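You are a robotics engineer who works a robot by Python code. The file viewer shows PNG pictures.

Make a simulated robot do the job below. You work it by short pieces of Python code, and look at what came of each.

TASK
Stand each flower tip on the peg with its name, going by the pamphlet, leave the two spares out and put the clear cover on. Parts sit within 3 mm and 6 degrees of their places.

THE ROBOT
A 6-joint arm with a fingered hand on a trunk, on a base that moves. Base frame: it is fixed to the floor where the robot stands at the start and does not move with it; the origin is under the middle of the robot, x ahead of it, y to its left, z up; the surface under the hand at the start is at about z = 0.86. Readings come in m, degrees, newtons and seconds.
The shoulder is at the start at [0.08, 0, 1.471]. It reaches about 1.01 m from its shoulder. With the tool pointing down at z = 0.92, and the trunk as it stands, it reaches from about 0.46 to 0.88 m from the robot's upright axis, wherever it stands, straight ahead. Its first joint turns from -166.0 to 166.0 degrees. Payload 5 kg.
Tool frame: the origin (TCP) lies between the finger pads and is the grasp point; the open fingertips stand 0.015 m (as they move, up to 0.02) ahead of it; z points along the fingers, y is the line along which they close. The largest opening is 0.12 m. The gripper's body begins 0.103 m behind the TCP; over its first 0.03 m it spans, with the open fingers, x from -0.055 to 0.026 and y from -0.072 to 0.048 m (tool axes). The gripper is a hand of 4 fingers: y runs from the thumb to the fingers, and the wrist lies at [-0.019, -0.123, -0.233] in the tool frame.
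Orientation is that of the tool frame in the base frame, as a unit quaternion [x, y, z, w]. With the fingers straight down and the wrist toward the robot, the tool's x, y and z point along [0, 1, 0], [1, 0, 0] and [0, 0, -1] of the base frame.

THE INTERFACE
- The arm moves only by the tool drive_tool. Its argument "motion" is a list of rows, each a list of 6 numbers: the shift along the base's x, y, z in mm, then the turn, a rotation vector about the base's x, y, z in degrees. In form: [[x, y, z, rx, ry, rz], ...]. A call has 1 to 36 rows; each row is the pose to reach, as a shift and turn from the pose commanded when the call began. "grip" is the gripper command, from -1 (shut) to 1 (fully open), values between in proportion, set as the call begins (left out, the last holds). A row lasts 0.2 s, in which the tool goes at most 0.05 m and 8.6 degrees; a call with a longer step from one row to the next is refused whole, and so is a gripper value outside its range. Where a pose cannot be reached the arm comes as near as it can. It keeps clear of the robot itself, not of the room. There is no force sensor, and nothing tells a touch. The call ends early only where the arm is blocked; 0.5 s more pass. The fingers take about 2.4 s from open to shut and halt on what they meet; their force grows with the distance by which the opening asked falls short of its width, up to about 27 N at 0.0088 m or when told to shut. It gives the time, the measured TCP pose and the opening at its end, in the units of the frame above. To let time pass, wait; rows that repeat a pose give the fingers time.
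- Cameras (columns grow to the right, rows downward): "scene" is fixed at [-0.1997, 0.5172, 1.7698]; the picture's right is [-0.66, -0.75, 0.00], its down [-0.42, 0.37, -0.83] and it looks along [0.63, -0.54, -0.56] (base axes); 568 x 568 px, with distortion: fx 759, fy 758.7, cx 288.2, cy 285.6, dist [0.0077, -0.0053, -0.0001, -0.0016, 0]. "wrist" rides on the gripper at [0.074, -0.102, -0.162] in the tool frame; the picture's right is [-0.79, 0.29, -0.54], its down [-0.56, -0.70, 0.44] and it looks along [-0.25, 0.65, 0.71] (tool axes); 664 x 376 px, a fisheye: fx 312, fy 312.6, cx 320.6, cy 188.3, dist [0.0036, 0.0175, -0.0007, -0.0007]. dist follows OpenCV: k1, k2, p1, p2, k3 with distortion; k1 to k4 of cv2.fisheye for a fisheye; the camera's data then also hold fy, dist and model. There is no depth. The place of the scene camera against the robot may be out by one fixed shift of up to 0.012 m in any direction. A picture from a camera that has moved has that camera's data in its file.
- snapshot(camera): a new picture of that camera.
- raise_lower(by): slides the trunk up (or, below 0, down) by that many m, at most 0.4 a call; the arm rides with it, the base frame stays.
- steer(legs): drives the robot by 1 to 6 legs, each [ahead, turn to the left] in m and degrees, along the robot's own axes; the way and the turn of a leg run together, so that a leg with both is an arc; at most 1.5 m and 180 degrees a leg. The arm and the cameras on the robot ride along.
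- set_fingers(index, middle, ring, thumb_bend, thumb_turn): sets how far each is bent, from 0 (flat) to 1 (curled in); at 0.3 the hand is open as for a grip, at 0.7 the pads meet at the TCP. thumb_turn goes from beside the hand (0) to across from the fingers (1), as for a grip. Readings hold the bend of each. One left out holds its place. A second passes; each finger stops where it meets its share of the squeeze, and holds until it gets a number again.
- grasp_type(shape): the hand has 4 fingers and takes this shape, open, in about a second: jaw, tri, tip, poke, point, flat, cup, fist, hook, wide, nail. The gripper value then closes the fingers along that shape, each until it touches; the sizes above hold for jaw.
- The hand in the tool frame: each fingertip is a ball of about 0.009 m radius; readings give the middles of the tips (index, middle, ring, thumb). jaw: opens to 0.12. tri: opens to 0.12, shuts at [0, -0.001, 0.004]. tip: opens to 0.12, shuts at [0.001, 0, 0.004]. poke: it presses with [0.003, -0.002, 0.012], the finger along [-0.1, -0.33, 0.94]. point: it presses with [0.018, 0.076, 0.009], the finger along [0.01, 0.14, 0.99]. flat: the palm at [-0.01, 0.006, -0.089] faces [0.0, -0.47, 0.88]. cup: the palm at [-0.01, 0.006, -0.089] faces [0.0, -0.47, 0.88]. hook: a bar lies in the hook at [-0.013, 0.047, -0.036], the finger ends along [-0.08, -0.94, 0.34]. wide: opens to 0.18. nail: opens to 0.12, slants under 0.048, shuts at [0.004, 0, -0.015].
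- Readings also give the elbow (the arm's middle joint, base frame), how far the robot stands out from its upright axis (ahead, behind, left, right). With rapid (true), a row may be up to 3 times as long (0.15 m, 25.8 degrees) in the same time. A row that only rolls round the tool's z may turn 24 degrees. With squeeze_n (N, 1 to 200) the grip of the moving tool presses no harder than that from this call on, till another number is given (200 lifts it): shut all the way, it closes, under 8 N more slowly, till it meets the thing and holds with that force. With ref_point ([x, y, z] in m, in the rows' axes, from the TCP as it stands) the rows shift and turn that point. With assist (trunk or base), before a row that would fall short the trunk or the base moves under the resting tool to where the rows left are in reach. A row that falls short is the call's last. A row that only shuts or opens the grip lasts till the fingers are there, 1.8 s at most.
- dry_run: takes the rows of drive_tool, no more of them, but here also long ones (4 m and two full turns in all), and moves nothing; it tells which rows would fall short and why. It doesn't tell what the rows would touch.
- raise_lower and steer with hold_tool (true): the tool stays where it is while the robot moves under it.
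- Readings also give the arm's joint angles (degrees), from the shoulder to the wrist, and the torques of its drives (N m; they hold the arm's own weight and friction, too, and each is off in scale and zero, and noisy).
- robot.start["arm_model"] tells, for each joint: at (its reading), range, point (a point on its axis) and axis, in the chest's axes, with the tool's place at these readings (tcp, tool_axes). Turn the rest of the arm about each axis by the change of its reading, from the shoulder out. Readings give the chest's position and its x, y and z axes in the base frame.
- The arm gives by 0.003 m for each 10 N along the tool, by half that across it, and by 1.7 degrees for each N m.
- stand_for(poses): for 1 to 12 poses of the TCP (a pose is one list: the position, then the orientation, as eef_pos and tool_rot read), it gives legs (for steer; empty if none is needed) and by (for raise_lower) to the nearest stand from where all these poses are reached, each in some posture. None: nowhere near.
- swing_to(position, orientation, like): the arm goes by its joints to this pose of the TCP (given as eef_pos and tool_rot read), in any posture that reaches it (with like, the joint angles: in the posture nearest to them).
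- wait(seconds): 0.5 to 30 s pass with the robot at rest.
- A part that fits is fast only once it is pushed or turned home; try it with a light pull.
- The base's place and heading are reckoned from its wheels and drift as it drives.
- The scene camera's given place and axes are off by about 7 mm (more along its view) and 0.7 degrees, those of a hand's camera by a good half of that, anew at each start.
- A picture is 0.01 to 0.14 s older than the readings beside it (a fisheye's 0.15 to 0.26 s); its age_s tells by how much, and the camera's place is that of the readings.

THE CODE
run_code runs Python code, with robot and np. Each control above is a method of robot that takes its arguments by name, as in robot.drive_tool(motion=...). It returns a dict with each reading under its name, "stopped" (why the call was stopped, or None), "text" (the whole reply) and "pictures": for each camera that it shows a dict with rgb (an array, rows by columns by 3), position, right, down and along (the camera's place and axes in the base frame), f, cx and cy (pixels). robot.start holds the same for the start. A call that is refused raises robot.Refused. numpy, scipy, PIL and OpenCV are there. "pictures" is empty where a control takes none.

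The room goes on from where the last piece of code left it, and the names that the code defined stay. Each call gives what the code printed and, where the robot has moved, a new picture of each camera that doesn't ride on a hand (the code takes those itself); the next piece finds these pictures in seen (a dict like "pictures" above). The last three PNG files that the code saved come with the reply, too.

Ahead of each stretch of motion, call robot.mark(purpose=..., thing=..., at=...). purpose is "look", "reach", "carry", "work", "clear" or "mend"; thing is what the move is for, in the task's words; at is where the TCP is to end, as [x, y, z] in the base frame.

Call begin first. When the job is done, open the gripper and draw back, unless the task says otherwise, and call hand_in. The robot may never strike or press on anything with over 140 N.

Request:
begin()

```text
The code runs in /workdir/runs/start0.
t: 0.0
eef_pos: [0.4971, -0.5162, 1.1276]
tool_rot: [0.707, 0.707, 0.0, 0.0]
width: 0.1196
shape: jaw
bend: [0.3, 0.3, 0.3, 0.3, 0.97]
fingertips: [[0.0083, 0.0682, 0.0037], [-0.0142, 0.0688, 0.0047], [-0.0365, 0.0685, 0.0002], [0.0007, -0.0693, 0.002]]
joint angles: [61.3, 43.2, 0.0, 81.1, 32.7, -102.2, -47.8]
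joint torques: [0.84, 30.51, -1.84, 6.8, 1.33, 0.79, 0.06]
elbow: [0.2266, -0.2673, 1.2024]
trunk travel left (down, up): [-0.75, 0.09]
robot x, y, heading: [-0.0008, -0.0024, 0.0]
stands out: [0.588, 0.296, 0.338, 0.59]
chest position: [-0.0001, -0.0003, 1.4713]
chest axes: [[1.0, 0.0, -0.0001], [0.0, 1.0, 0.0002], [0.0001, -0.0002, 1.0]]
at 0 s; pictures: scene
```

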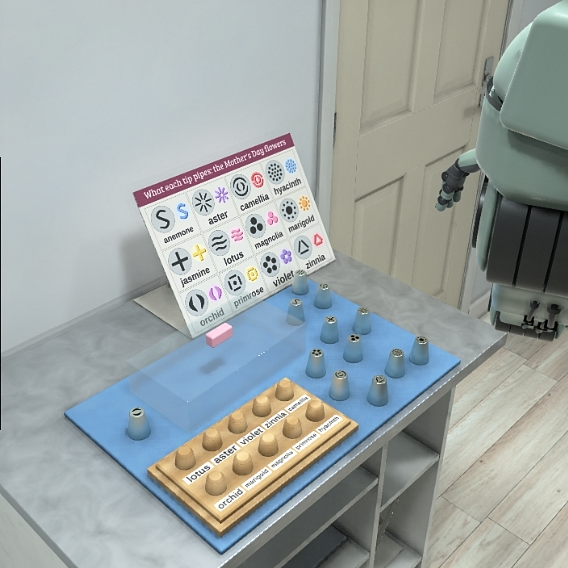

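```python
import numpy as np, cv2
from PIL import Image
s=robot.start
for k,v in s.items():
    if k!='pictures': print(k,':',v)
p=s['pictures']
for c in p:
    print(c,{k:v for k,v in p[c].items() if k!='rgb'})
im=p['scene']['rgb']
Image.fromarray(im).resize((1704,1704),Image.LANCZOS).save('a.png')
r=robot.snapshot(camera='wrist')
w=r['pictures']['wrist']
print({k:v for k,v in w.items() if k!='rgb'})
Image.fromarray(w['rgb']).resize((1328,752),Image.LANCZOS).save('b.png')
```

```text
stopped : None
text : t: 0.0
eef_pos: [0.4971, -0.5162, 1.1276]
tool_rot: [0.707, 0.707, 0.0, 0.0]
width: 0.1196
shape: jaw
bend: [0.3, 0.3, 0.3, 0.3, 0.97]
fingertips: [[0.0083, 0.0682, 0.0037], [-0.0142, 0.0688, 0.0047], [-0.0365, 0.0685, 0.0002], [0.0007, -0.0693, 0.002]]
joint angles: [61.3, 43.2, 0.0, 81.1, 32.7, -102.2, -47.8]
joint torques: [0.84, 30.51, -1.84, 6.8, 1.33, 0.79, 0.06]
elbow: [0.2266, -0.2673, 1.2024]
trunk travel left (down, up): [-0.75, 0.09]
robot x, y, heading: [-0.0008, -0.0024, 0.0]
stands out: [0.588, 0.296, 0.338, 0.59]
chest position: [-0.0001, -0.0003, 1.4713]
chest axes: [[1.0, 0.0, -0.0001], [0.0, 1.0, 0.0002], [0.0001, -0.0002, 1.0]]
t : 0.0
eef_pos : [0.4971, -0.5162, 1.1276]
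tool_rot : [0.707, 0.707, 0.0, 0.0]
width : 0.1196
shape : jaw
bend : [0.3, 0.3, 0.3, 0.3, 0.97]
fingertips : [[0.0083, 0.0682, 0.0037], [-0.0142, 0.0688, 0.0047], [-0.0365, 0.0685, 0.0002], [0.0007, -0.0693, 0.002]]
joint angles : [61.3, 43.2, 0.0, 81.1, 32.7, -102.2, -47.8]
joint torques : [0.84, 30.51, -1.84, 6.8, 1.33, 0.79, 0.06]
elbow : [0.2266, -0.2673, 1.2024]
trunk travel left (down, up) : [-0.75, 0.09]
robot x, y, heading : [-0.0008, -0.0024, 0.0]
stands out : [0.588, 0.296, 0.338, 0.59]
chest position : [-0.0001, -0.0003, 1.4713]
chest axes : [[1.0, 0.0, -0.0001], [0.0, 1.0, 0.0002], [0.0001, -0.0002, 1.0]]
arm_model : {'at': [61.29, 43.2, 0.0, 81.14, 32.67, -102.22, -47.82], 'range': [[-164.0, 164.0], [-66.0, 124.0], [0.0, 0.0], [2.0, 147.0], [-164.0, 164.0], [-115.0, 115.0], [-172.0, 172.0]], 'point': [[0.0799, 0.0003, 0.1051], [0.0799, 0.0003, 0.0001], [0.1201, -0.0731, -0.0889], [0.2273, -0.2689, -0.2702], [0.281, -0.3668, -0.2407], [0.3726, -0.5342, -0.1103], [0.4147, -0.5342, -0.1662]], 'axis': [[0.0001, -0.0002, -1.0], [-0.8771, -0.4804, 0.0], [0.0, 0.0, 0.0], [-0.8771, -0.4804, 0.0], [0.3966, -0.7241, 0.5643], [-0.592, -0.6715, -0.4456], [0.6017, -0.0005, -0.7987]], 'slides': [False, False, False, False, False, False, False], 'tcp': [0.4955, -0.5149, -0.3434], 'tool_axes': [[0.0002, 1.0, -0.0004], [1.0, -0.0002, -0.0001], [-0.0001, -0.0004, -1.0]]}
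scene {'position': array([-0.1997,  0.5172,  1.7698]), 'right': array([-0.6562, -0.7546,  0.    ]), 'down': array([-0.4223,  0.3673, -0.8287]), 'along': array([ 0.6253, -0.5438, -0.5597]), 'f': 759.0, 'cx': 288.2, 'cy': 285.6, 'fy': 758.7, 'dist': array([ 0.0077, -0.0053, -0.0001, -0.0016,  0.    ]), 'model': 'radial', 'age_s': 0.055}
wrist {'position': array([ 0.3946, -0.4415,  1.2886]), 'right': array([ 0.2876, -0.7906,  0.5407]), 'down': array([-0.6993, -0.559 , -0.4454]), 'along': array([ 0.6544, -0.25  , -0.7136]), 'f': 312.0, 'cx': 320.6, 'cy': 188.3, 'fy': 312.6, 'dist': array([ 0.0036,  0.0175, -0.0007, -0.0007]), 'model': 'fisheye', 'age_s': 0.22}
{'position': array([ 0.3946, -0.4415,  1.2886]), 'right': array([ 0.2876, -0.7906,  0.5407]), 'down': array([-0.6993, -0.559 , -0.4454]), 'along': array([ 0.6544, -0.25  , -0.7136]), 'f': 312.0, 'cx': 320.6, 'cy': 188.3, 'fy': 312.6, 'dist': array([ 0.0036,  0.0175, -0.0007, -0.0007]), 'model': 'fisheye', 'age_s': 0.22}
at 0 s; pictures: a.png, b.png
```

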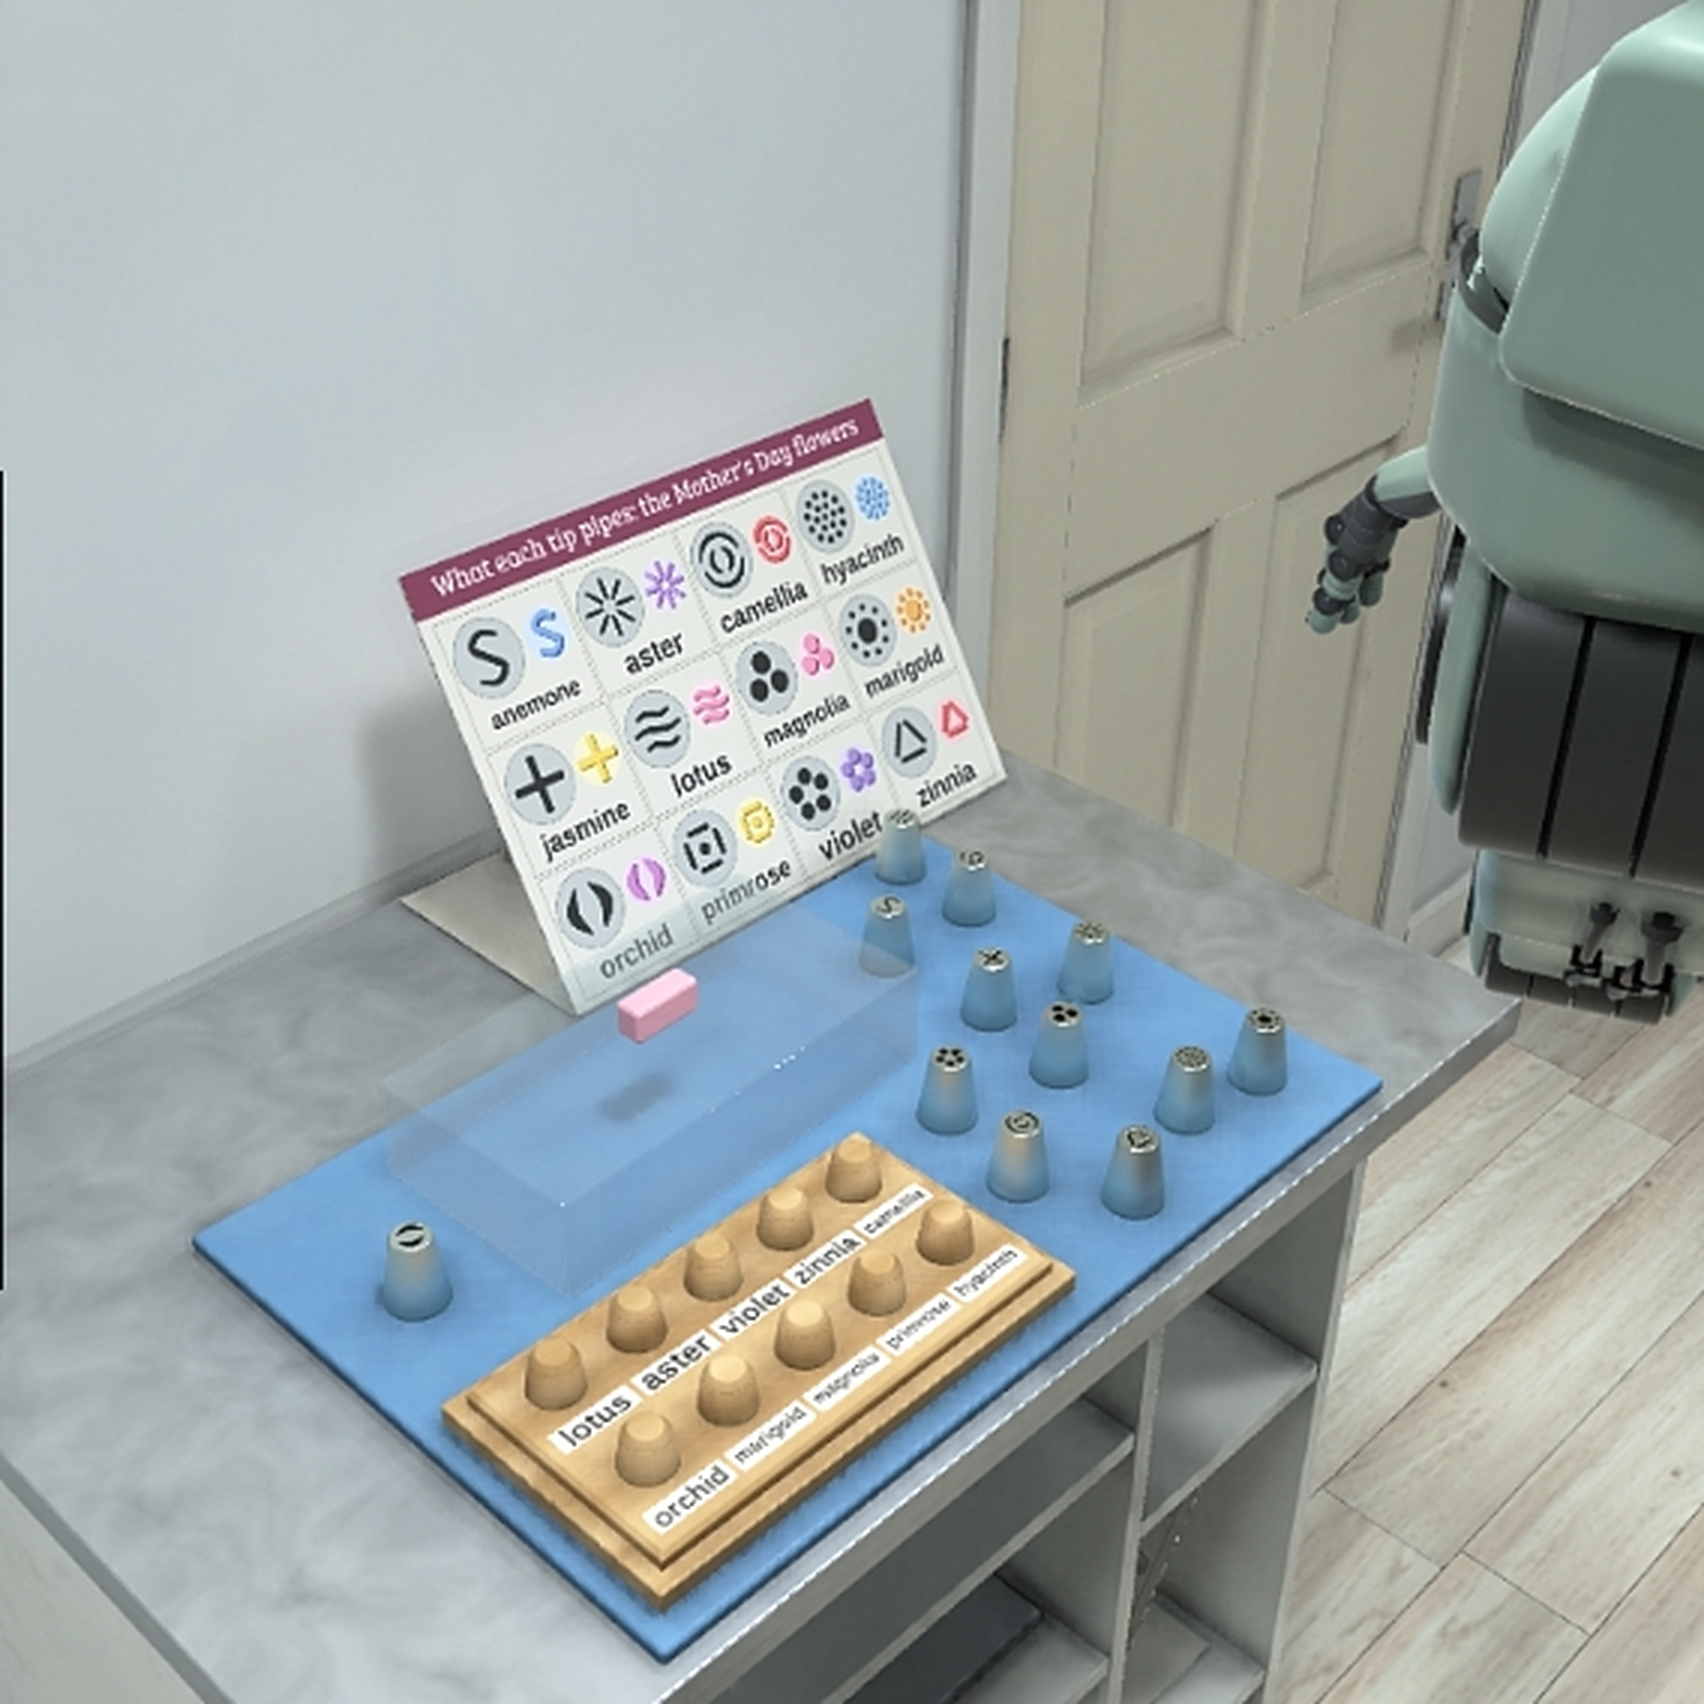

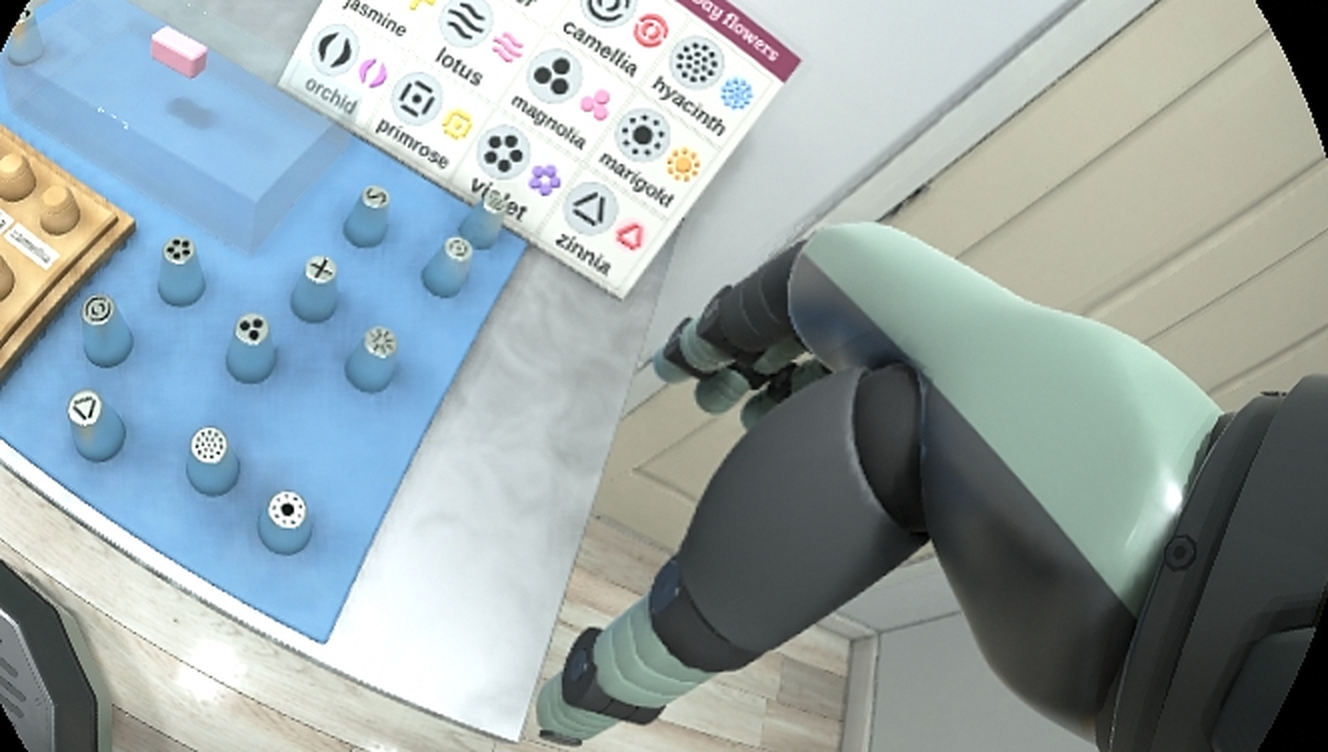

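```python
S0=p['scene']; W0=w
def crop(pic,x0,y0,x1,y1,k,name,grid=10):
    im=pic['rgb'] if isinstance(pic,dict) else pic
    c=cv2.resize(im[y0:y1,x0:x1],None,fx=k,fy=k,interpolation=cv2.INTER_CUBIC)
    c=np.ascontiguousarray(c)
    if grid:
        for x in range((x0//grid+1)*grid,x1,grid):
            X=int((x-x0+0.5)*k); cv2.line(c,(X,0),(X,8),(255,0,0),1)
            if x%(2*grid)==0: cv2.putText(c,str(x),(X-12,20),0,0.4,(255,0,0),1)
        for y in range((y0//grid+1)*grid,y1,grid):
            Y=int((y-y0+0.5)*k); cv2.line(c,(0,Y),(8,Y),(255,0,0),1)
            if y%(2*grid)==0: cv2.putText(c,str(y),(10,Y+4),0,0.4,(255,0,0),1)
    Image.fromarray(c).save(name)
crop(S0,270,255,450,420,8,'a.png')
crop(W0,20,80,270,290,6,'b.png')
crop(S0,110,360,370,550,6,'c.png')
```

```text
at 0 s; pictures: a.png, b.png, c.png
```

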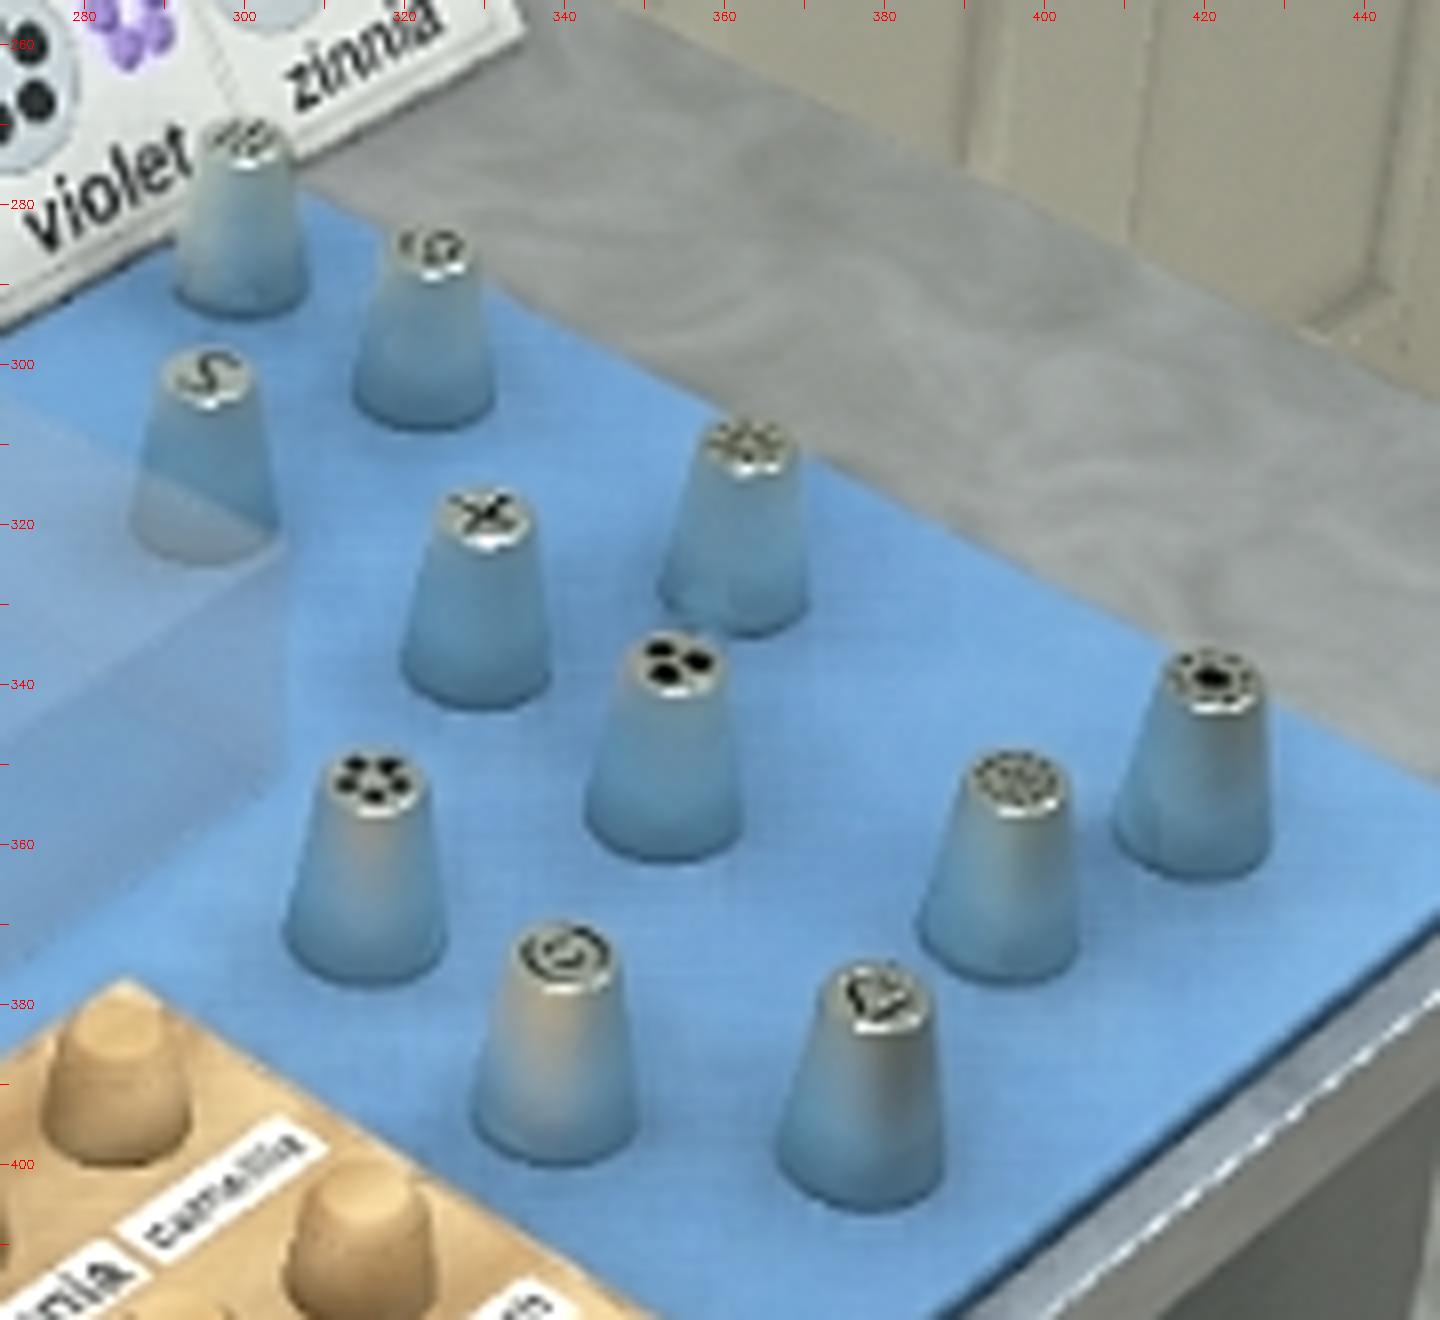

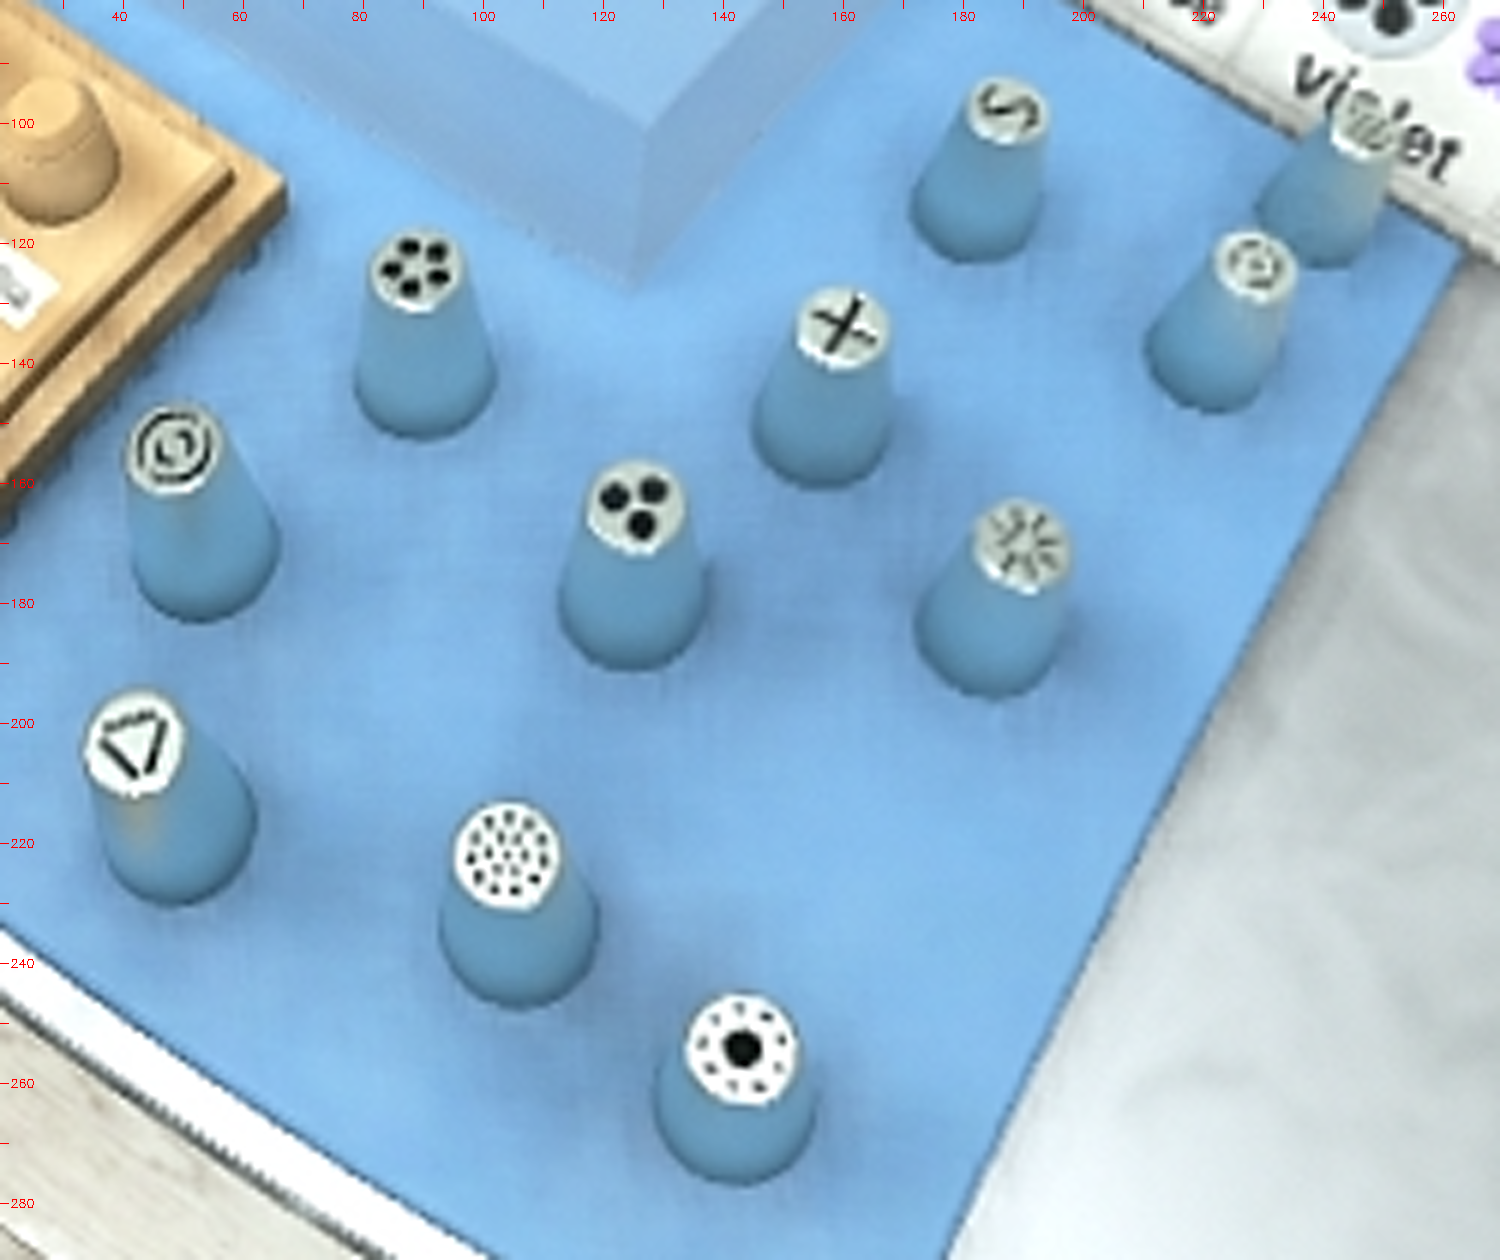

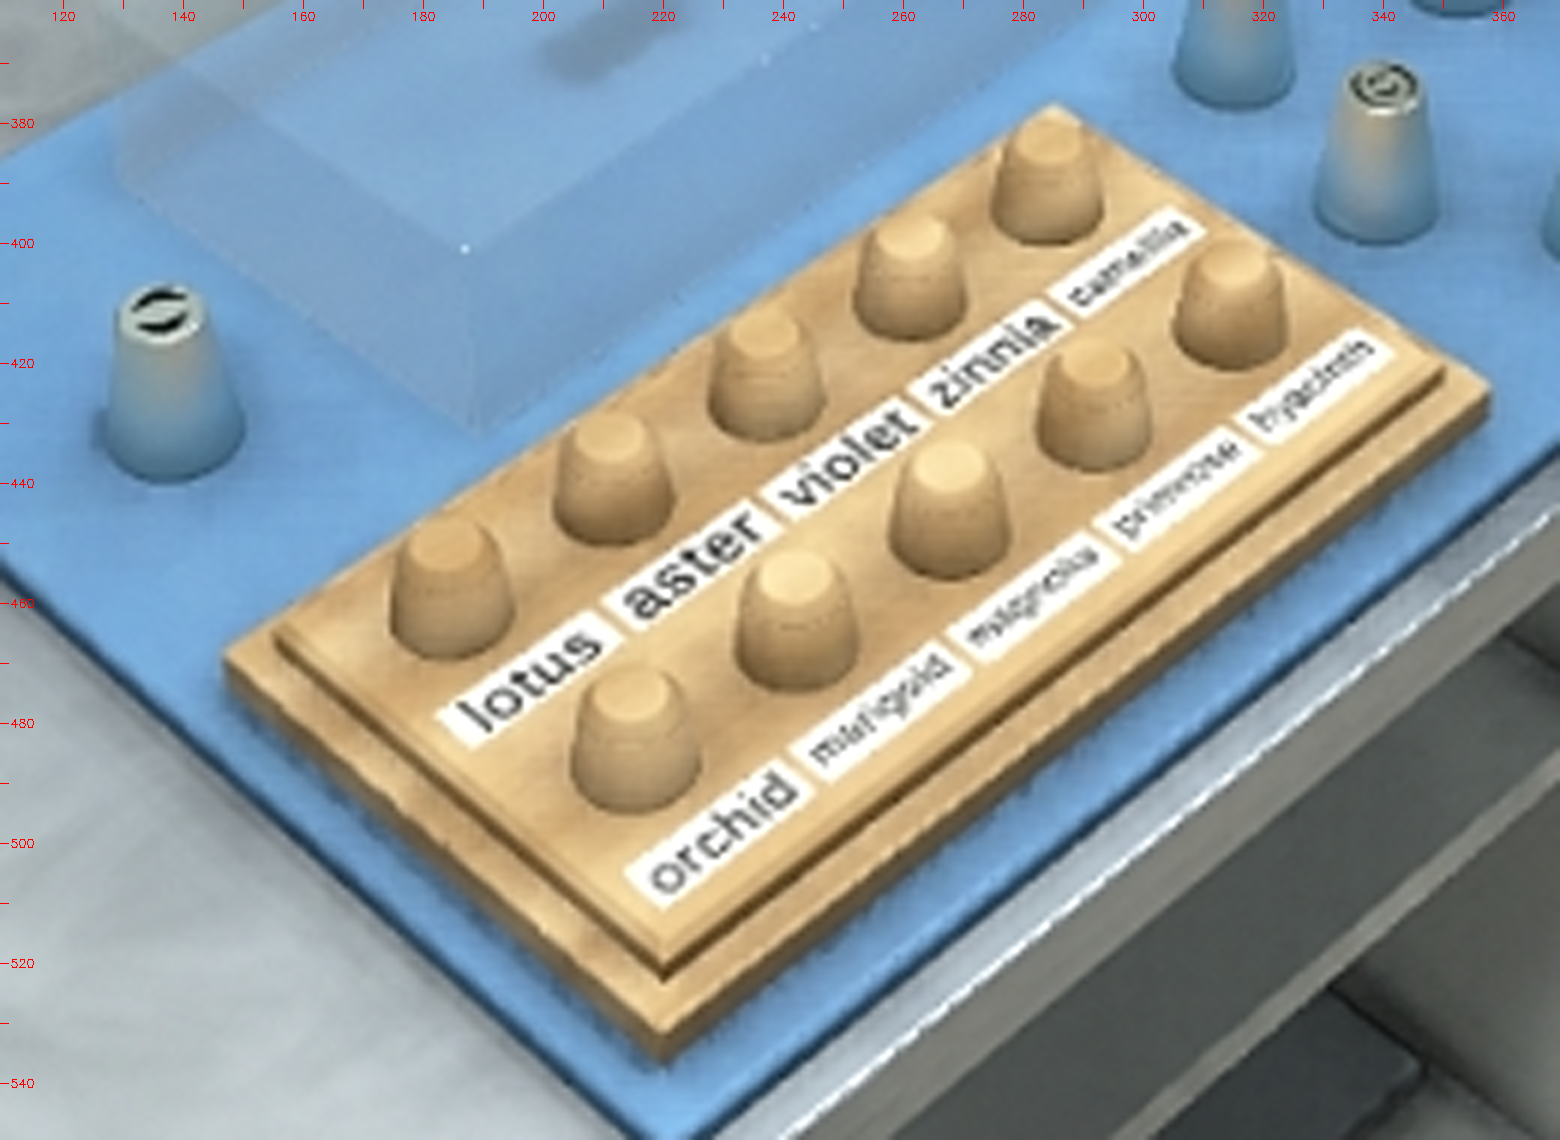

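```python
from scipy.spatial.transform import Rotation as Rot
from scipy.optimize import least_squares
np.set_printoptions(precision=4,suppress=True,linewidth=150)
def camR(pic):
    R=np.array([pic['right'],pic['down'],pic['along']],float).T
    u,_,vt=np.linalg.svd(R); return u@vt
def Kof(pic): return np.array([[pic['f'],0,pic['cx']],[0,pic['fy'],pic['cy']],[0,0,1.]])
def ray(pic,uv):
    uv=np.array(uv,float).reshape(-1,1,2)
    if pic['model']=='fisheye': n=cv2.fisheye.undistortPoints(uv,Kof(pic),np.array(pic['dist'],float))
    else: n=cv2.undistortPoints(uv,Kof(pic),np.array(pic['dist'],float))
    d=np.c_[n.reshape(-1,2),np.ones(len(n))]@camR(pic).T
    d/=np.linalg.norm(d,axis=1)[:,None]
    return d[0] if len(d)==1 else d
def proj(pic,P):
    P=np.array(P,float); one=P.ndim==1
    c=(P.reshape(-1,3)-pic['position'])@camR(pic)
    if pic['model']=='fisheye':
        r=np.hypot(c[:,0],c[:,1]); th=np.arctan2(r,c[:,2]); k=pic['dist']
        td=th*(1+k[0]*th**2+k[1]*th**4+k[2]*th**6+k[3]*th**8)
        x=c[:,0]/np.maximum(r,1e-9)*td; y=c[:,1]/np.maximum(r,1e-9)*td
    else:
        a=c[:,0]/c[:,2]; b=c[:,1]/c[:,2]; k1,k2,p1,p2,k3=pic['dist']; r2=a*a+b*b
        f=1+k1*r2+k2*r2**2+k3*r2**3
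        x=a*f+2*p1*a*b+p2*(r2+2*a*a); y=b*f+p1*(r2+2*b*b)+2*p2*a*b
    o=np.c_[pic['f']*x+pic['cx'],pic['fy']*y+pic['cy']]
    return o[0] if one else o
def onz(pic,uv,z):
    d=ray(pic,uv); t=(z-pic['position'][2])/d[...,2]
    return pic['position']+d*np.asarray(t)[...,None]
def tri(obs):
    A=np.zeros((3,3)); b=np.zeros(3)
    for pic,uv in obs:
        d=ray(pic,uv); M=np.eye(3)-np.outer(d,d); A+=M; b+=M@pic['position']
    P=np.linalg.solve(A,b)
    return P,[np.linalg.norm(np.cross(P-pic['position'],ray(pic,uv))) for pic,uv in obs]
def cv(x0,y0,k,X,Y): return np.array([x0+(X+.5)/k-.5,y0+(Y+.5)/k-.5])
sa=dict(lotus=(243,138),primrose=(432,247),anemone=(208,374),aster=(750,442),jasmine=(487,514),magnolia=(675,662),marigold=(1215,677),hyacinth=(1018,779),violet=(374,780),camellia=(565,953),zinnia=(879,994))
wa=dict(anemone=(1007,109),lotus=(1366,124),primrose=(1255,266),jasmine=(843,326),violet=(415,268),camellia=(173,447),magnolia=(635,505),aster=(1023,544),zinnia=(134,742),hyacinth=(506,855),marigold=(742,1048))
sT={k:cv(270,255,8,*v) for k,v in sa.items()}; wT={k:cv(20,80,6,*v) for k,v in wa.items()}
sT['orchid']=cv(110,360,6,160,311)
for k in wT:
    print(k,*tri([(S0,sT[k]),(W0,wT[k])]))
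print('board corner',tri([(S0,cv(110,360,6,1054,101)),(W0,cv(20,80,6,288,182))]))
print('mat corner',tri([(S0,(1382/3-.5,1081/3-.5)),(W0,(326/2-.5,640/2-.5))]))
print('table corner',tri([(S0,(1520/3-.5,1003/3-.5)),(W0,(519/2-.5,740/2-.5))]))
print('pamphlet',tri([(S0,(1006/3-.5,776/3-.5)),(W0,(623/2-.5,297/2-.5))]),tri([(S0,(869/3-.5,399/3-.5)),(W0,(802/2-.5,62/2-.5))]),tri([(S0,(578/3-.5,1014/3-.5)),(W0,(279/2-.5,86/2-.5))]))
crop(S0,110,290,320,440,7,'a.png')
crop(W0,0,0,200,140,7,'b.png')
```

```text
anemone [ 0.7305 -0.305   0.9022] [np.float64(0.008589812819286929), np.float64(0.008589812819286948)]
lotus [ 0.8054 -0.384   0.9036] [np.float64(0.00956779512889478), np.float64(0.009567795128894612)]
primrose [ 0.7367 -0.3872  0.9011] [np.float64(0.008880662440460598), np.float64(0.008880662440460546)]
jasmine [ 0.6436 -0.3169  0.9007] [np.float64(0.008599047667428843), np.float64(0.008599047667428873)]
violet [ 0.5854 -0.226   0.9012] [np.float64(0.00799399578371548), np.float64(0.007993995783715768)]
camellia [ 0.5138 -0.2161  0.9007] [np.float64(0.007881648077316495), np.float64(0.007881648077316488)]
magnolia [ 0.5728 -0.3095  0.8995] [np.float64(0.008141900975348644), np.float64(0.008141900975348549)]
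aster [ 0.6241 -0.387   0.8991] [np.float64(0.008669126691063405), np.float64(0.008669126691063733)]
zinnia [ 0.4595 -0.2579  0.8994] [np.float64(0.007658170548584284), np.float64(0.007658170548584408)]
hyacinth [ 0.4915 -0.3378  0.8973] [np.float64(0.0077643039808746725), np.float64(0.007764303980874594)]
marigold [ 0.4881 -0.402   0.8952] [np.float64(0.007815023774125759), np.float64(0.007815023774125943)]
board corner (array([ 0.5977, -0.1623,  0.871 ]), [np.float64(0.007617071034963784), np.float64(0.0076170710349635785)])
mat corner (array([ 0.4389, -0.4653,  0.8396]), [np.float64(0.007453384612415263), np.float64(0.007453384612415239)])
table corner (array([ 0.4438, -0.6302,  0.8138]), [np.float64(0.0050513174625782765), np.float64(0.005051317462578402)])
pamphlet (array([ 0.8594, -0.54  ,  0.8494]), [np.float64(0.010716350403808545), np.float64(0.010716350403808587)]) (array([ 0.9923, -0.5239,  1.1186]), [np.float64(0.007967441385505182), np.float64(0.0079674413855051)]) (array([ 0.8244, -0.1173,  0.8507]), [np.float64(0.00734510157003506), np.float64(0.0073451015700349495)])
at 0 s; pictures: a.png, b.png
```

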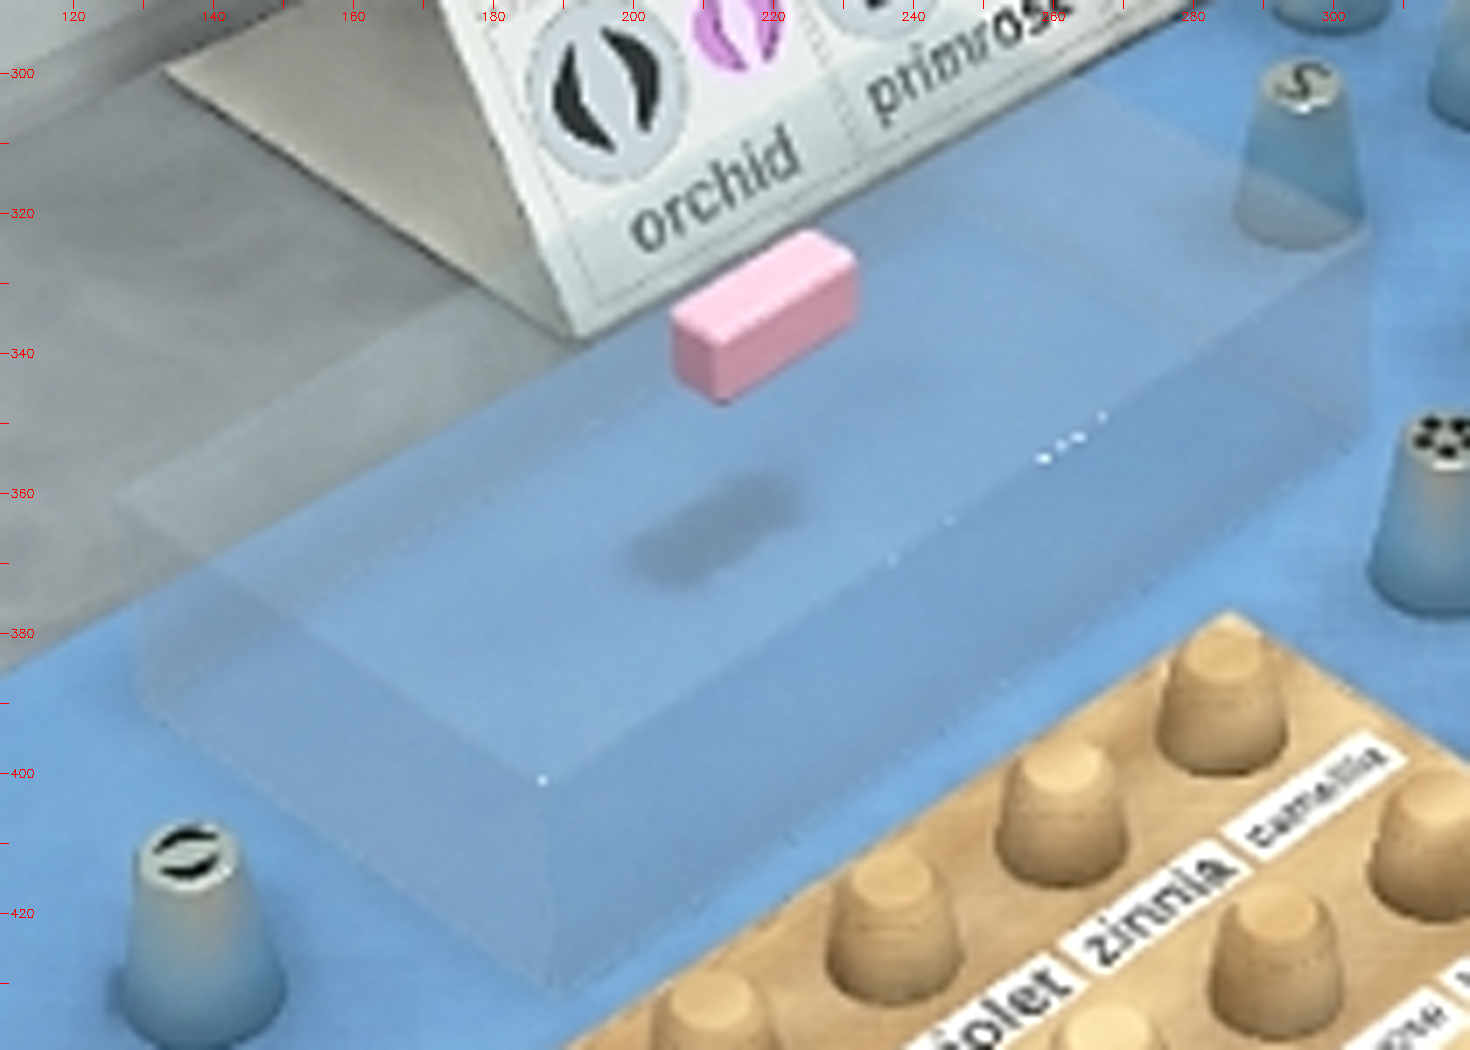

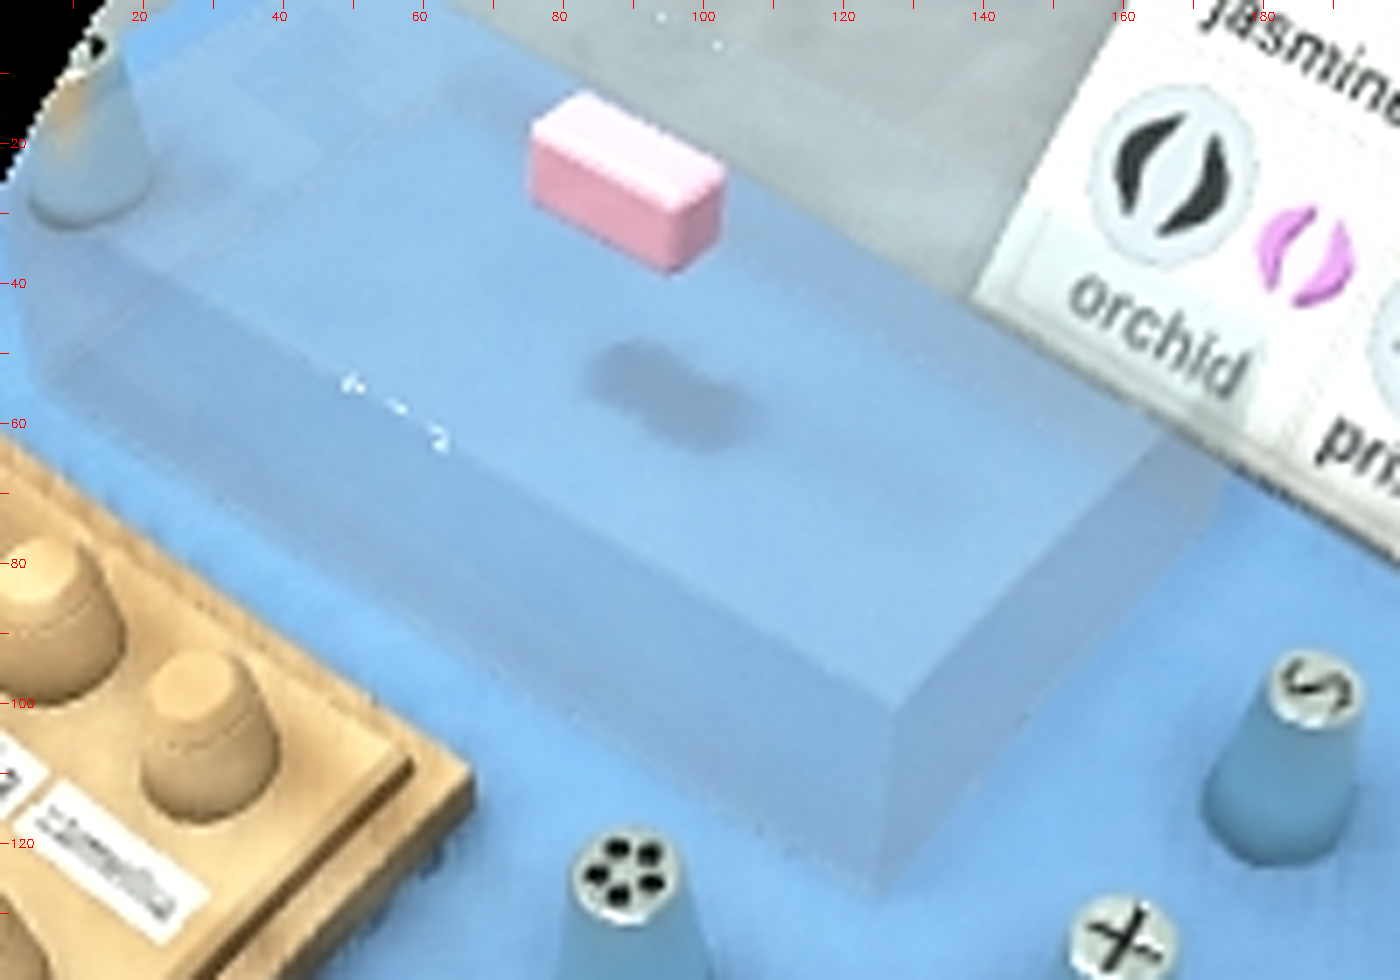

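```python
print(robot.start['eef_pos'], type(robot.start['eef_pos']))
names=list(sT.keys())
def adj_scene(pic,x):
    q=dict(pic); q['position']=pic['position']+x[:3]
    R=Rot.from_rotvec(x[3:6]).as_matrix()@camR(pic)
    q['right'],q['down'],q['along']=R.T; return q
def adj_wrist(pic,x):
    q=dict(pic); R0=camR(pic); q['position']=pic['position']+R0@x[:3]
    R=R0@Rot.from_rotvec(x[3:6]).as_matrix()
    q['right'],q['down'],q['along']=R.T; return q
# peg tops in scene
pg=dict(lotus=(448,543),aster=(609,436),violet=(763,333),zinnia=(908,236),camellia=(1047,144),orchid=(632,692),marigold=(795,576),magnolia=(949,464),primrose=(1095,361),hyacinth=(1233,263))
sP={k:cv(110,360,6,*v) for k,v in pg.items()}
wP={'camellia':cv(0,0,7,192,686),'zinnia':cv(0,0,7,32,572)}
extra=[(cv(110,360,6,1054,101),cv(0,0,7,474,768)),
 (cv(110,290,7,1374,226),cv(0,0,7,893,712)),
 (cv(110,290,7,1364,432),cv(0,0,7,880,903)),
 (cv(110,290,7,578,338),cv(0,0,7,973,303)),
 ((1382/3-.5,1081/3-.5),(326/2-.5,640/2-.5)),
 ((1006/3-.5,776/3-.5),(623/2-.5,297/2-.5)),((869/3-.5,399/3-.5),(802/2-.5,62/2-.5))]
def res(x):
    S=adj_scene(S0,x[:6]); W=adj_wrist(W0,x[6:12]); zt=x[12]
    r=[x[:3]/0.008,x[3:6]/np.radians(0.5),x[6:9]/0.003,x[9:12]/np.radians(0.3)]
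    for k in wT:
        P=onz(W,wT[k],zt); r.append((proj(S,P)-sT[k])/0.4)
    for a,b in extra:
        P,_=tri([(S,a),(W,b)]); r.append((proj(S,P)-a)/0.8); r.append((proj(W,P)-b)/0.8)
    return np.concatenate(r)
o=least_squares(res,np.r_[np.zeros(12),0.9],x_scale=0.01); x=o.x
print(x[:3],np.degrees(x[3:6]),x[6:9],np.degrees(x[9:12]),x[12],o.cost); print(o.fun[12:])
S=adj_scene(S0,x[:6]); W=adj_wrist(W0,x[6:12]); zt=x[12]
T={k:onz(S,sT[k],zt) for k in sT}
for k in T: print(k,T[k])
for a,b in extra: print(tri([(S,a),(W,b)])[0])
for k in wP: print(k,tri([(S,sP[k]),(W,wP[k])]))
zp=tri([(S,sP['camellia']),(W,wP['camellia'])])[0][2]
Pg={k:onz(S,sP[k],zp) for k in sP}
for k in Pg: print(k,Pg[k])
```

```text
[0.4971, -0.5162, 1.1276] <class 'list'>
[ 0.0047  0.0047 -0.0038] [-0.5654 -0.3643  0.2504] [ 0.0006  0.0006 -0.0006] [ 0.0391 -0.1036 -0.0291] 0.9083803133921727 6.079479765614683
[ 0.3528  0.1364 -1.124  -0.4136  1.0797 -0.001   0.0053 -0.0998 -0.0738  0.1763 -0.6811  0.0748  0.4136  0.0141  0.2747  0.0429 -0.6224  0.1025
  0.2305 -0.2883 -0.1459 -0.3058 -0.0603 -0.0643 -0.0402  0.0964  0.6389  0.8041  0.5864 -1.2253  0.1858  0.2028  0.1286 -0.3061  0.2934  0.5232
  0.3071 -0.4995 -0.4158 -0.1152  0.0133  0.6038 -0.1213 -0.221  -0.154   0.2347  0.0411 -0.3442 -0.3304  0.173 ]
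lotus [ 0.8127 -0.3832  0.9084]
primrose [ 0.742  -0.3855  0.9084]
anemone [ 0.7361 -0.3038  0.9084]
aster [ 0.6278 -0.3855  0.9084]
jasmine [ 0.6478 -0.3158  0.9084]
magnolia [ 0.5766 -0.3087  0.9084]
marigold [ 0.491  -0.4     0.9084]
hyacinth [ 0.495  -0.3369  0.9084]
violet [ 0.5897 -0.2256  0.9084]
camellia [ 0.5179 -0.2163  0.9084]
zinnia [ 0.4638 -0.2585  0.9084]
orchid [0.6664 0.1039 0.9084]
[ 0.6013 -0.1614  0.8789]
[ 0.6451 -0.2506  0.932 ]
[ 0.648  -0.2501  0.8621]
[ 0.8287 -0.1155  0.8557]
[ 0.442  -0.4613  0.8574]
[ 0.8671 -0.5394  0.8558]
[ 1.0178 -0.5295  1.1187]
camellia (array([ 0.557 , -0.1209,  0.9136]), [np.float64(4.850234488270926e-05), np.float64(4.850234488279272e-05)])
zinnia (array([ 0.5515, -0.0659,  0.9144]), [np.float64(0.00034728732956099703), np.float64(0.00034728732956116113)])
lotus [0.5387 0.096  0.9136]
aster [0.5432 0.0422 0.9136]
violet [ 0.5479 -0.0123  0.9136]
zinnia [ 0.5526 -0.0665  0.9136]
camellia [ 0.557  -0.1209  0.9136]
orchid [0.4675 0.09   0.9136]
marigold [0.472  0.0358 0.9136]
magnolia [ 0.4771 -0.0191  0.9136]
primrose [ 0.4814 -0.0732  0.9136]
hyacinth [ 0.4859 -0.1274  0.9136]
at 0 s; pictures: none, as the robot has not moved
```

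```python
am=robot.start['arm_model']
at=np.array(am['at']); rng=np.array(am['range']); pts=np.array(am['point']); axs=np.array(am['axis'])
def fk(q,chest=np.array([0,0,1.4713]),full=False):
    R=np.eye(3); t=np.zeros(3); J=[]
    for i in range(7):
        J.append(R@pts[i]+t+chest)
        if i==2: continue
        Ri=Rot.from_rotvec(axs[i]/np.linalg.norm(axs[i])*np.radians(q[i]-at[i])).as_matrix()
        t=t+R@(pts[i]-Ri@pts[i]); R=R@Ri
    p=R@np.array(am['tcp'])+t+chest; Rt=R@np.array(am['tool_axes']).T
    return (p,Rt,J) if full else (p,Rt)
Rdown=np.array([[0,1,0],[1,0,0],[0,0,-1.]])
def Ryaw(a,pitch=0): return Rot.from_euler('z',a,degrees=True).as_matrix()@Rot.from_euler('y',-pitch,degrees=True).as_matrix()@Rdown
idx=[0,1,3,4,5,6]
def ik(p,R,q0=at,cz=1.4713):
    def f(v):
        q=np.zeros(7); q[idx]=v; pp,RR=fk(q,np.array([0,0,cz]))
        return np.r_[(pp-p)*1000,np.degrees(Rot.from_matrix(RR@R.T).as_rotvec())*3]
    o=least_squares(f,np.clip(np.array(q0)[idx],rng[idx,0]+.01,rng[idx,1]-.01),bounds=(rng[idx,0],rng[idx,1]))
    q=np.zeros(7); q[idx]=o.x; return q,np.linalg.norm(o.fun)
for cz in (1.4713,1.40,1.33):
  print('chest',cz)
  for nm,P in [('lotus',T['lotus']),('marig',T['marigold']),('zinn',T['zinnia']),('orch',T['orchid']),('pg orch',Pg['orchid']),('pg magn',Pg['magnolia']),('pg cam',Pg['camellia']),('knob',(0.71,-0.1,0.94))]:
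    s=nm+': '
    for yaw in (-30,0,30):
        q,e=ik(np.array([P[0],P[1],0.90 if 'pg' not in nm else 0.97]),Ryaw(yaw),cz=cz); s+=f' | {yaw}: {np.round(q[idx]).astype(int)} e{e:.0f}'
    print(s)
```

```text
chest 1.4713
lotus:  | -30: [ 29  58  12  -3 -28   4] e23 | 0: [ 32  58  12  30 -33 -51] e38 | 30: [ 34  59  12  40 -43 -84] e66
marig:  | -30: [ 50  12  93  13 -70 -21] e0 | 0: [ 56  19  83  30 -81 -55] e0 | 30: [ 57  29  68  37 -93 -84] e0
zinn:  | -30: [ 39  -4 113   5 -72  -9] e0 | 0: [ 47   1 107  26 -82 -45] e0 | 30: [ 50  10  97  37 -97 -72] e0
orch:  | -30: [-18  17  87 -27 -78  47] e0 | 0: [-10  13  91  -7 -68  11] e0 | 30: [ -3  16  87  17 -70 -28] e0
pg orch:  | -30: [-26  -7 127 -30 -97  46] e0 | 0: [-15 -11 131  -9 -84  13] e0 | 30: [ -2  -8 129  16 -87 -24] e0
pg magn:  | -30: [ -5 -10 130 -20 -89  30] e0 | 0: [  8 -10 131   5 -84  -7] e0 | 30: [ 18  -5 126  27 -94 -40] e0
pg cam:  | -30: [ 12   2 118 -11 -85  16] e0 | 0: [ 22   4 116  13 -85 -19] e0 | 30: [ 28  10 108  31 -95 -49] e0
knob:  | -30: [  6  20  82 -15 -68  25] e0 | 0: [ 13  21  81   9 -65 -14] e0 | 30: [ 18  27  70  28 -73 -51] e0
chest 1.4
lotus:  | -30: [ 29  64  12  -1 -38   2] e1 | 0: [ 33  64  12  27 -42 -47] e18 | 30: [ 35  64  12  38 -52 -80] e48
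marig:  | -30: [ 50  15 102  12 -81 -18] e0 | 0: [ 56  21  92  30 -90 -49] e0 | 30: [  57   30   78   38 -102  -77] e0
zinn:  | -30: [ 39  -1 122   5 -84  -7] e0 | 0: [ 47   4 116  26 -92 -39] e0 | 30: [  50   12  105   38 -106  -65] e0
orch:  | -30: [-18  19  96 -26 -88  42] e0 | 0: [-10  16 100  -6 -79   9] e0 | 30: [ -3  18  96  16 -81 -25] e0
pg orch:  | -30: [ -26   -1  135  -32 -109   39] e0 | 0: [-15  -5 139  -9 -99  11] e0 | 30: [  -2   -2  137   17 -100  -20] e0
pg magn:  | -30: [  -5   -4  138  -21 -102   25] e0 | 0: [  8  -4 139   5 -98  -6] e0 | 30: [  18    1  133   28 -106  -34] e0
pg cam:  | -30: [ 12   8 125 -11 -97  13] e0 | 0: [ 22   9 123  13 -97 -16] e0 | 30: [  28   15  115   32 -105  -42] e0
knob:  | -30: [  6  22  91 -14 -79  22] e0 | 0: [ 13  23  90   8 -76 -13] e0 | 30: [ 19  28  80  27 -83 -46] e0
chest 1.33
lotus:  | -30: [ 29  57  39  -1 -59   1] e0 | 0: [ 33  69  12  25 -51 -44] e4 | 30: [ 35  69  12  36 -59 -76] e35
marig:  | -30: [ 50  19 108  12 -92 -16] e0 | 0: [ 56  25  99  30 -99 -44] e0 | 30: [  57   33   85   40 -110  -70] e0
zinn:  | -30: [ 39   4 129   5 -97  -6] e0 | 0: [  47    9  123   27 -103  -34] e0 | 30: [  50   17  112   41 -114  -58] e0
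orch:  | -30: [-18  23 102 -27 -97  37] e0 | 0: [-10  20 107  -6 -90   8] e0 | 30: [ -3  22 103  16 -91 -22] e0
pg orch:  | -30: [ -27    4  142  -35 -115   32] e13 | 0: [ -15    5  146  -10 -114    8] e0 | 30: [  -2    7  143   18 -115  -15] e0
pg magn:  | -30: [  -5    5  145  -23 -115   19] e3 | 0: [   8    5  145    5 -113   -4] e0 | 30: [  18    8  140   31 -115  -27] e7
pg cam:  | -30: [  12   15  130  -11 -109   11] e0 | 0: [  22   16  128   14 -109  -13] e0 | 30: [  28   21  119   34 -114  -36] e0
knob:  | -30: [  6  26  97 -14 -89  20] e0 | 0: [ 13  26  97   8 -87 -11] e0 | 30: [ 19  32  87  27 -92 -41] e0
at 0 s; pictures: none, as the robot has not moved
```

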